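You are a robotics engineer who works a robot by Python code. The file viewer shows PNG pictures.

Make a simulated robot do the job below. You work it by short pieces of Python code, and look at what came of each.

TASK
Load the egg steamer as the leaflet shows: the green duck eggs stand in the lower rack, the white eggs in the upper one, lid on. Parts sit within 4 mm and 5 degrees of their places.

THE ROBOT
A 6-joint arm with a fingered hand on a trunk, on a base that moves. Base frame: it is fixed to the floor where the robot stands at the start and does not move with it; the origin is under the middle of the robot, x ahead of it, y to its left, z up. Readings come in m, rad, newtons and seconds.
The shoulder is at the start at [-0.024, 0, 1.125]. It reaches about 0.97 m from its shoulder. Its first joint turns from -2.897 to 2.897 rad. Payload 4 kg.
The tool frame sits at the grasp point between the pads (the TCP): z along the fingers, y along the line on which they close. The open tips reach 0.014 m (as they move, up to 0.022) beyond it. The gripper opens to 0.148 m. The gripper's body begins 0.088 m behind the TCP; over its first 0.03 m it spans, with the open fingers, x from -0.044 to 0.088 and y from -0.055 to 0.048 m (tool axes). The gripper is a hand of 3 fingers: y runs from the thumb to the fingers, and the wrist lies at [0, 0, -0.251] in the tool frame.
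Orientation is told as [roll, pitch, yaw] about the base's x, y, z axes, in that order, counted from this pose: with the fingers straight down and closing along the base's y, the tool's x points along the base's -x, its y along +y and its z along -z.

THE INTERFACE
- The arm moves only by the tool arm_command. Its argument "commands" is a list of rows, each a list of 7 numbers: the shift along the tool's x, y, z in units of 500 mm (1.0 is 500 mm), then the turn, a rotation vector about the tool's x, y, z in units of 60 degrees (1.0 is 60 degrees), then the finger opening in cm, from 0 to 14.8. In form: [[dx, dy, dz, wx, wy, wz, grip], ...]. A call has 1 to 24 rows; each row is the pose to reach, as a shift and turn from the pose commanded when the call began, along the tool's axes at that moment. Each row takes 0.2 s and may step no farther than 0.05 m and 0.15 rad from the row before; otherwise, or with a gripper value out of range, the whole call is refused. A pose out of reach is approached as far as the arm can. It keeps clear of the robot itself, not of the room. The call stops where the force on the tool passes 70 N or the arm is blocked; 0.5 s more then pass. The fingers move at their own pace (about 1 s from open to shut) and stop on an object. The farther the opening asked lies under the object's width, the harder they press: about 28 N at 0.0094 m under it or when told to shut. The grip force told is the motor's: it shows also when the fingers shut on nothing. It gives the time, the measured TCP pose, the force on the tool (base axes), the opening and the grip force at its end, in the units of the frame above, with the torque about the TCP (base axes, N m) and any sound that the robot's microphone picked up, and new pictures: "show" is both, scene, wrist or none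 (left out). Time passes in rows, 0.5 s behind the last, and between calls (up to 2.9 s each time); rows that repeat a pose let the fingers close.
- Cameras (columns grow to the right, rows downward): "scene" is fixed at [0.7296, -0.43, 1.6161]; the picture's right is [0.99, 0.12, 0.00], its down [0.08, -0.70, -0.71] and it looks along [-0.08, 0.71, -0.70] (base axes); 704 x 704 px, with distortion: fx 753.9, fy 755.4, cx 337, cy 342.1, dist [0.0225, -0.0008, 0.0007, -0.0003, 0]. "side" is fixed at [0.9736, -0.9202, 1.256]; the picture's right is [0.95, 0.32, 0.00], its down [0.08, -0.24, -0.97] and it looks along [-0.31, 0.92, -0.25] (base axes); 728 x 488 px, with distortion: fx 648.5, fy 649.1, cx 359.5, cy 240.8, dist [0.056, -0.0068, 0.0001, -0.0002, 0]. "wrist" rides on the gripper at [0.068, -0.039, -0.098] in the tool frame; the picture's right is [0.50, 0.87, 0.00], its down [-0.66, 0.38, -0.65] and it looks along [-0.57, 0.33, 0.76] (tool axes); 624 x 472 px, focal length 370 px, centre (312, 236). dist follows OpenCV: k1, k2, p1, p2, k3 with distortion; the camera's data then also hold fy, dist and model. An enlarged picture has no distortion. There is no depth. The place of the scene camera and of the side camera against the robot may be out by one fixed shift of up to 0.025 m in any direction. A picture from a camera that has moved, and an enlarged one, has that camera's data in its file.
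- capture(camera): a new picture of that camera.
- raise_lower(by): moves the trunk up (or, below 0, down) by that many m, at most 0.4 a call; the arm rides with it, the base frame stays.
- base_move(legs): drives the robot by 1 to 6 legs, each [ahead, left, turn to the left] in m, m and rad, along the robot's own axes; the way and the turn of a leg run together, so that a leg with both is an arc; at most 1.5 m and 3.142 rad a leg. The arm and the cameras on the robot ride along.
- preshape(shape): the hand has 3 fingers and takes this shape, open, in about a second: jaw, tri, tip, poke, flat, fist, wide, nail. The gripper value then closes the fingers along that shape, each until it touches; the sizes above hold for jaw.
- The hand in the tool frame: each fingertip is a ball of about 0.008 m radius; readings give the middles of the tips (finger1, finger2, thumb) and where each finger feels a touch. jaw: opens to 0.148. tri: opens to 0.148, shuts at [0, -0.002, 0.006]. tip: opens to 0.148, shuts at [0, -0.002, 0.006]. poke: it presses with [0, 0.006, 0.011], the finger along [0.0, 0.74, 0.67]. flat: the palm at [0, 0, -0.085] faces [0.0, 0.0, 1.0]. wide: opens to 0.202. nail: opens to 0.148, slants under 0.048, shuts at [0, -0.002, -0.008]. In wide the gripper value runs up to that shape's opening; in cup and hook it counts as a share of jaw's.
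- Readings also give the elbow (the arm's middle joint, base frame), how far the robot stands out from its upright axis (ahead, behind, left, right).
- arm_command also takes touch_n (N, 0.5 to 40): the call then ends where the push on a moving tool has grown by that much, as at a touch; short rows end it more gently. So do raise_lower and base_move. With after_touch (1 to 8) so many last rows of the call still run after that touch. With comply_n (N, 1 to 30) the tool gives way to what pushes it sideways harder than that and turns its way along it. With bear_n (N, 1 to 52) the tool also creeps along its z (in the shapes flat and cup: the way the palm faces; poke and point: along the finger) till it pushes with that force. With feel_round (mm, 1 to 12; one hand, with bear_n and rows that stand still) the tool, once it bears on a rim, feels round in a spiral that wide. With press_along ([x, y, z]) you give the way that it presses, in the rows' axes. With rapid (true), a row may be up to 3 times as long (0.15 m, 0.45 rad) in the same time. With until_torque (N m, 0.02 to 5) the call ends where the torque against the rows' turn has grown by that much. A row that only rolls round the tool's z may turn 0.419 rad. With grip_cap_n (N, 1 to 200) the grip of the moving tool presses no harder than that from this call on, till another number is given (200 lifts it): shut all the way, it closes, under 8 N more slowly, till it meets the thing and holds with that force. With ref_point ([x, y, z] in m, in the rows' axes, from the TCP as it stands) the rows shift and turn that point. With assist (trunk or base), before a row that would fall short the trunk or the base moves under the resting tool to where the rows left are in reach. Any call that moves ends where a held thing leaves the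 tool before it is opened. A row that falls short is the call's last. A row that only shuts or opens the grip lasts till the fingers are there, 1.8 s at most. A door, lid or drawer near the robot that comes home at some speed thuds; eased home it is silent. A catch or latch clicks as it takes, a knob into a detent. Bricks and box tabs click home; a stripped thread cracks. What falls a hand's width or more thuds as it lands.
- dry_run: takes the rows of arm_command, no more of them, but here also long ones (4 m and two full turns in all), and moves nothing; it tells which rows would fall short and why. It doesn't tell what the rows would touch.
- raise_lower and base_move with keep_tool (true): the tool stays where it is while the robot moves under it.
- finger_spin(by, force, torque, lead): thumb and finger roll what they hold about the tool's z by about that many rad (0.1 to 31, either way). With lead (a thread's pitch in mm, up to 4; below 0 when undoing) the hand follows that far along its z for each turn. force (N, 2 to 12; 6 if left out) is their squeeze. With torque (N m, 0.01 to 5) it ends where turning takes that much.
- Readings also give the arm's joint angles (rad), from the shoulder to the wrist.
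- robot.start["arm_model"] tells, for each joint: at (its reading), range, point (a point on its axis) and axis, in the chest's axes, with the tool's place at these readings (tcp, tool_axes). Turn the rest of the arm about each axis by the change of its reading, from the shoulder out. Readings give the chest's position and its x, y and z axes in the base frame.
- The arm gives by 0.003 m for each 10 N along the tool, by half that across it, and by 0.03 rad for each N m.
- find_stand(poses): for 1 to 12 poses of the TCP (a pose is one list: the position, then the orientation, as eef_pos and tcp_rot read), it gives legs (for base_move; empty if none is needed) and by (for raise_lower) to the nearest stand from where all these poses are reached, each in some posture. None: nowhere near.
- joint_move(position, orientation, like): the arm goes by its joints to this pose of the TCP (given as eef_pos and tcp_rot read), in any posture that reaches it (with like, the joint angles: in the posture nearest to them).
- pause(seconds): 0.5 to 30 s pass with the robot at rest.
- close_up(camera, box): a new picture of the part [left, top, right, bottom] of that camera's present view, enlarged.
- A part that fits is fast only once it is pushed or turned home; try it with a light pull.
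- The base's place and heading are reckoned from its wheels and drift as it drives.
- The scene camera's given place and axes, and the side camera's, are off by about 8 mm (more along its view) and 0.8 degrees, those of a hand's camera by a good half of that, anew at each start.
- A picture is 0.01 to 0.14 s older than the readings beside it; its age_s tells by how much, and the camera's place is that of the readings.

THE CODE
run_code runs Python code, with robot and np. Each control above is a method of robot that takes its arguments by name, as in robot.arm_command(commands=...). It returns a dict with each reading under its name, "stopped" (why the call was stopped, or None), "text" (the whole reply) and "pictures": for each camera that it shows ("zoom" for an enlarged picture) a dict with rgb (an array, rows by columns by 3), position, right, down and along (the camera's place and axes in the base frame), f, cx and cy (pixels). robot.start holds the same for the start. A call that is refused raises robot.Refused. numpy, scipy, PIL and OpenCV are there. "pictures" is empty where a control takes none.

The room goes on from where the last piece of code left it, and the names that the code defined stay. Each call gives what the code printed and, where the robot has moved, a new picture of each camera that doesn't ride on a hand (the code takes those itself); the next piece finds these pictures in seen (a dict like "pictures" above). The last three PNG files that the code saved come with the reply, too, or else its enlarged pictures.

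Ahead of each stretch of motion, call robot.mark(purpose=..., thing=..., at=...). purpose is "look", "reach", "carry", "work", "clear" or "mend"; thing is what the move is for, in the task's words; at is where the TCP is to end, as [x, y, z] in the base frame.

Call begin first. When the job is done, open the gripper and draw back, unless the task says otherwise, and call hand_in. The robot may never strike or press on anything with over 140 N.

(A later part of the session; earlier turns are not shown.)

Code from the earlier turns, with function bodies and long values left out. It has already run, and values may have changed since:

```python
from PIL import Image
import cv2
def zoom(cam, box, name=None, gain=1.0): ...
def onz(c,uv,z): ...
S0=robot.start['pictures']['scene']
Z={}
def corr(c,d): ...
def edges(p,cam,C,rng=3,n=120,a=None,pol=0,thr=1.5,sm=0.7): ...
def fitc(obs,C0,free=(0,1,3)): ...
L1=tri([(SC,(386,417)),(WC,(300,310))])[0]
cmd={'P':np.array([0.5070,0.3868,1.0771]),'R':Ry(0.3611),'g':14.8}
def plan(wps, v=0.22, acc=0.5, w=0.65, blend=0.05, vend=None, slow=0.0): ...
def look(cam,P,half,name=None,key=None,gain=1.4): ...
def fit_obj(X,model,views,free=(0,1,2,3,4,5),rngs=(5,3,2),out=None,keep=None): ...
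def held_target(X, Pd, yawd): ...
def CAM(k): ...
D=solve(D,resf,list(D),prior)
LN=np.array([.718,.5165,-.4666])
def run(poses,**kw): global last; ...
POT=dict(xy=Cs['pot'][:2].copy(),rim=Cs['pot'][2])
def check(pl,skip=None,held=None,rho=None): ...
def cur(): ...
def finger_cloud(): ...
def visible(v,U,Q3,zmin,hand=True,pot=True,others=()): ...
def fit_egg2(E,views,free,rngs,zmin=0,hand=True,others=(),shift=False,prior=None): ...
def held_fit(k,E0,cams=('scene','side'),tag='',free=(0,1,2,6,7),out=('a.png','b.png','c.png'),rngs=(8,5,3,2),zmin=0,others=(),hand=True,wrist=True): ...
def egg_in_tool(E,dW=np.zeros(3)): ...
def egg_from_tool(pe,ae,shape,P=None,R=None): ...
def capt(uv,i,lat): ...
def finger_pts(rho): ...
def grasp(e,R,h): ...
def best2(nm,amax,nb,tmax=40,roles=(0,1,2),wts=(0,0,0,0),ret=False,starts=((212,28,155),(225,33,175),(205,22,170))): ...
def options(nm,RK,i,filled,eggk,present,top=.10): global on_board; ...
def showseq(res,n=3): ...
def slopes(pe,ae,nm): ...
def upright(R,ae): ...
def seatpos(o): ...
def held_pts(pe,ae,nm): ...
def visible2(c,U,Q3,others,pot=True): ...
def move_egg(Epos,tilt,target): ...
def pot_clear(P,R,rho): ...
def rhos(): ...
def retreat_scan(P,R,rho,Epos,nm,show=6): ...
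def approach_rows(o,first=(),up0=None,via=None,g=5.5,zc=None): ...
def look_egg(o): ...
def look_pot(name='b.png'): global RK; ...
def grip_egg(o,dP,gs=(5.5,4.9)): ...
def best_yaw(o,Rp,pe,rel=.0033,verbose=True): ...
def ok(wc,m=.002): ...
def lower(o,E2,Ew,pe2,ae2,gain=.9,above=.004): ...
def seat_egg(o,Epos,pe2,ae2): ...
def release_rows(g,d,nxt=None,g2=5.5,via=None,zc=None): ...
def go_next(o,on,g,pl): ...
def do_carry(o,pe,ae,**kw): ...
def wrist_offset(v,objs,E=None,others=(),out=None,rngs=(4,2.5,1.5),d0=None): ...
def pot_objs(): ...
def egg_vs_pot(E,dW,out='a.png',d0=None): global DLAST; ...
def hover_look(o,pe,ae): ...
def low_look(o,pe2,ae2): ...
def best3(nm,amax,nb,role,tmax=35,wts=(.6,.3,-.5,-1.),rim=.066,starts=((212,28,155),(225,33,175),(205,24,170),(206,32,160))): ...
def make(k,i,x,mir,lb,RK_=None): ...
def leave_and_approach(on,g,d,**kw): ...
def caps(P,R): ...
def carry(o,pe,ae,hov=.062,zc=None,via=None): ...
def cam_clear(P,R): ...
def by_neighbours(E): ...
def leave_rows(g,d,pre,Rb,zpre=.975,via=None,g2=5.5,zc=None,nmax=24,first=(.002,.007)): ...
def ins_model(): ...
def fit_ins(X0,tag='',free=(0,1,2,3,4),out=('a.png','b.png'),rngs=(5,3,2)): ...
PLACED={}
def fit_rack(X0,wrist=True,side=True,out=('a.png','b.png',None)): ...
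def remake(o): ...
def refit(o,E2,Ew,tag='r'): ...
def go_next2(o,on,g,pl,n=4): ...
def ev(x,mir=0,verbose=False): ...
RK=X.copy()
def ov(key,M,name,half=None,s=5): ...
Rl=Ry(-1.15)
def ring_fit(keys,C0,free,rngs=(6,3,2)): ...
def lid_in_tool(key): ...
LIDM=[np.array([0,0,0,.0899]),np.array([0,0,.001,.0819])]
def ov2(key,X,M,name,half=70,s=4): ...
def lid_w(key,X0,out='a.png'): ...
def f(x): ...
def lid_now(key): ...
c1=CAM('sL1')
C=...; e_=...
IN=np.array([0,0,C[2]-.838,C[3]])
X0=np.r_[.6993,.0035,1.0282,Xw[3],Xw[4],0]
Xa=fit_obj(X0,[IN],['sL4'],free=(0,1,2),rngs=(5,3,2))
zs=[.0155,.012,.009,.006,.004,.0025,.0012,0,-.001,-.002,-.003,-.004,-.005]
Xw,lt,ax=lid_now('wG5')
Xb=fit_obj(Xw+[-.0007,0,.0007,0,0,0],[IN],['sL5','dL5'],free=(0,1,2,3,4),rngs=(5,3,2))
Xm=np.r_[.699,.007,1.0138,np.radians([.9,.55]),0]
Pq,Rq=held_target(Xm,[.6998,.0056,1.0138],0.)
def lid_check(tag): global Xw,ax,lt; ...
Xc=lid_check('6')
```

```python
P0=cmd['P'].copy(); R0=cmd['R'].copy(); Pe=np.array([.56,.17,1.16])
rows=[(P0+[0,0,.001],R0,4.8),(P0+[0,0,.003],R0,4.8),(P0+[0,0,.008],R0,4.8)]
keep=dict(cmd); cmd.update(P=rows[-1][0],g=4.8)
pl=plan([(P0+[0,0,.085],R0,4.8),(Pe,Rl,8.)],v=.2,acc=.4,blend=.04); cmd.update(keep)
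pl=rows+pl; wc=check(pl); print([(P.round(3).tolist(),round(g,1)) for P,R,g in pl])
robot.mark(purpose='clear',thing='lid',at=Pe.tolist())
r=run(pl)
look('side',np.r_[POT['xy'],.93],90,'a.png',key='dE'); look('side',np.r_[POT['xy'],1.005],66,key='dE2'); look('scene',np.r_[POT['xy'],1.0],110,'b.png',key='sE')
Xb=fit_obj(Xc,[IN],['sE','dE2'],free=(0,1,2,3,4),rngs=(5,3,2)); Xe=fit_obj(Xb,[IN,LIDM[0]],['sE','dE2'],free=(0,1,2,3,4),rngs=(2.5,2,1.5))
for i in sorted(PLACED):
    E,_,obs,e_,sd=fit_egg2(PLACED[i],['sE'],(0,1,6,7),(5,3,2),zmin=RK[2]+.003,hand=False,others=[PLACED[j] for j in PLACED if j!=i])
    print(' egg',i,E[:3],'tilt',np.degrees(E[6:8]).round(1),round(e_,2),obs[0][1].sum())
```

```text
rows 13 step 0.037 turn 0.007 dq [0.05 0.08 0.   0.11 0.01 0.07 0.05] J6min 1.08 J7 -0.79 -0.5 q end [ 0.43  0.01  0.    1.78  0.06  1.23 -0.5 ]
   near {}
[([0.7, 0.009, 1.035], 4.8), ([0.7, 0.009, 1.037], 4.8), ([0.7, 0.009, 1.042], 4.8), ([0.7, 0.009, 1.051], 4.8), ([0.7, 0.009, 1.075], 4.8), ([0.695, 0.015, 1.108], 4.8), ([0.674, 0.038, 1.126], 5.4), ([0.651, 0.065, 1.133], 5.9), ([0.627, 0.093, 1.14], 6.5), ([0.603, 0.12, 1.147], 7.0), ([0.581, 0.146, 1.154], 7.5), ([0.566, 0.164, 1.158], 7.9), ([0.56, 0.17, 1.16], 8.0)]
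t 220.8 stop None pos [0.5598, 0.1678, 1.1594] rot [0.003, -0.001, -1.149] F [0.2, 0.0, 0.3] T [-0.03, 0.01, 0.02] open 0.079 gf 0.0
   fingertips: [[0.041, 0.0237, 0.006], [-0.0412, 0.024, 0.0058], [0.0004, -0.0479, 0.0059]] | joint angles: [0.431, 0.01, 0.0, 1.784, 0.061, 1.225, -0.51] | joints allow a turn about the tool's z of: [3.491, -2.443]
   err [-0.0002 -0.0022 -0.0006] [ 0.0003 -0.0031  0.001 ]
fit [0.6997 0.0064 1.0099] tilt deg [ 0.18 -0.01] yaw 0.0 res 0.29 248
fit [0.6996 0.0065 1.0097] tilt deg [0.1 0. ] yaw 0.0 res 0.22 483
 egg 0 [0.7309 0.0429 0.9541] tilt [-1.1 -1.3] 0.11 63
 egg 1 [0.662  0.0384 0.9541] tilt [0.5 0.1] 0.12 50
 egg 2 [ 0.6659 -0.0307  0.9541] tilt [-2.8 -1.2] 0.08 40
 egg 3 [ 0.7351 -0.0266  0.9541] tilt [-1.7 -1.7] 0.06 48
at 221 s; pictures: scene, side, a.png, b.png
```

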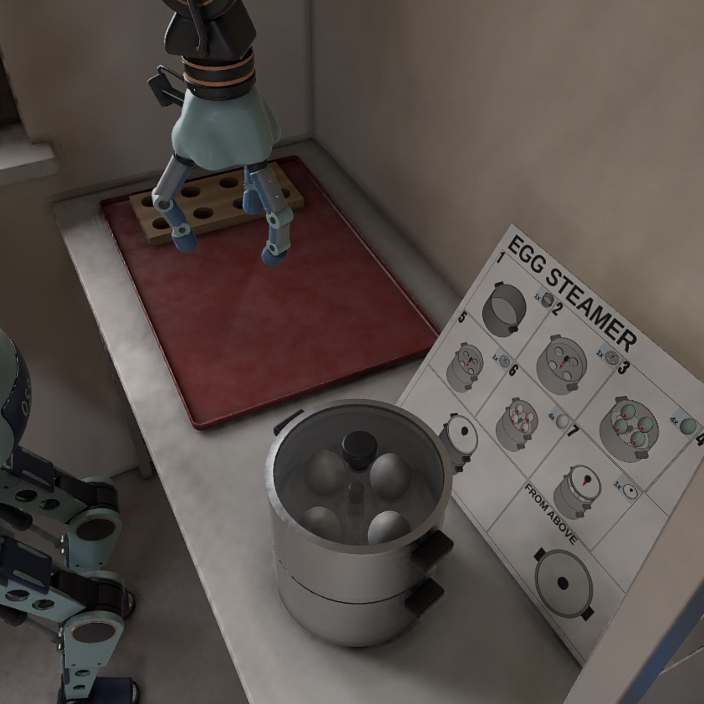

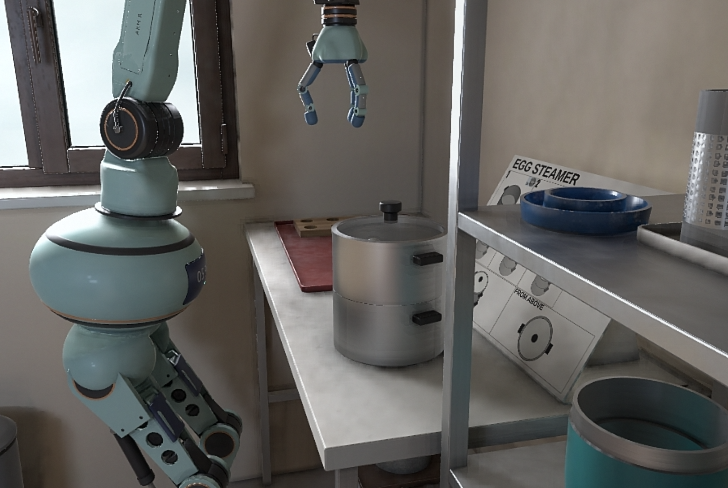

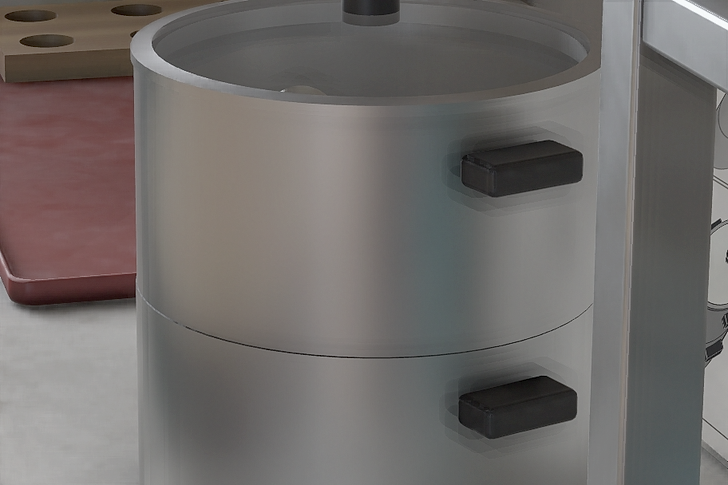

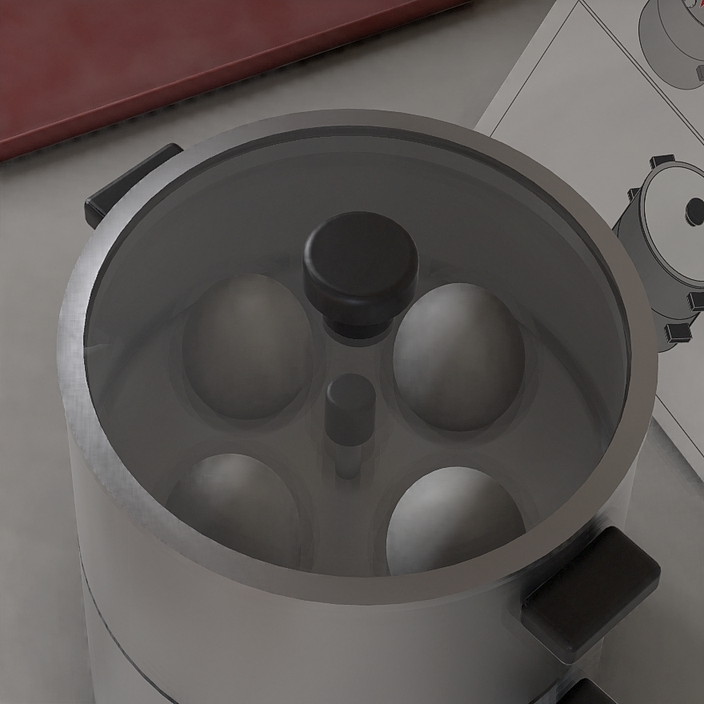

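```python
cs=corr(S0,D['s'])
g0=cv2.cvtColor(robot.start['pictures']['scene']['rgb'],cv2.COLOR_RGB2GRAY).astype(np.float32); g1=cv2.cvtColor(seen['scene']['rgb'],cv2.COLOR_RGB2GRAY).astype(np.float32)
def shift(u,v,h=16,s=14):
    m=cv2.matchTemplate(g1[v-h-s:v+h+s,u-h-s:u+h+s],g0[v-h:v+h,u-h:u+h],cv2.TM_CCOEFF_NORMED); j=np.unravel_index(m.argmax(),m.shape); return np.array([j[1]-s,j[0]-s]),float(m.max())
def on_leaf(uv):
    a=onz(cs,np.array([uv],float),1.0)[0]; o_=cs['position']; d=a-o_; return o_+d*((L1-o_)@LN)/(d@LN)
for nm,(u,v) in dict(top_left=(520,245),p5=(460,365),low_right=(560,582),p3=(625,428)).items():
    d,q=shift(u,v); p=on_leaf((u,v)); print('leaflet',nm,d,round(q,2),'shift',(onz(cs,np.array([[u,v]],float)+d,p[2])[0]-p).round(4))
for nm,(u,v) in dict(tray_corner=(198,420),tray_far=(108,206),pot_handle=(424,598)).items(): print(nm,*shift(u,v))
p=zoom('scene',[255,385,465,595],'a.png',1.7)
```

```text
leaflet top_left [6 0] 0.98 shift [0.0067 0.0009 0.    ]
leaflet p5 [5 0] 0.97 shift [0.006  0.0008 0.    ]
leaflet low_right [2 1] 0.97 shift [ 0.002  -0.0009  0.    ]
leaflet p3 [4 1] 0.9 shift [ 0.0037 -0.0008  0.    ]
tray_corner [0 0] 0.9875411987304688
tray_far [0 0] 0.9690917134284973
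pot_handle [ 0 -1] 0.8785417675971985
at 221 s; pictures: a.png
```

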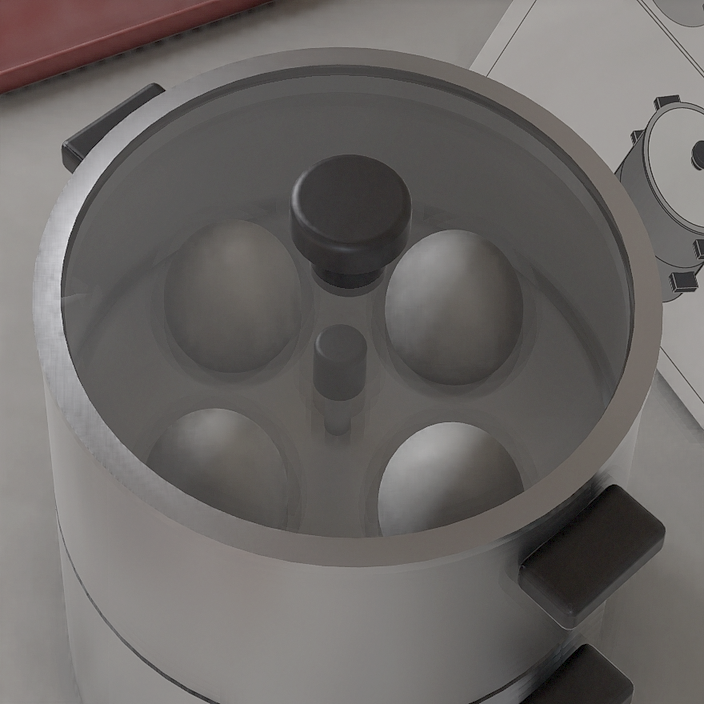

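Request:
hand_in()

```text
Handed in.
```

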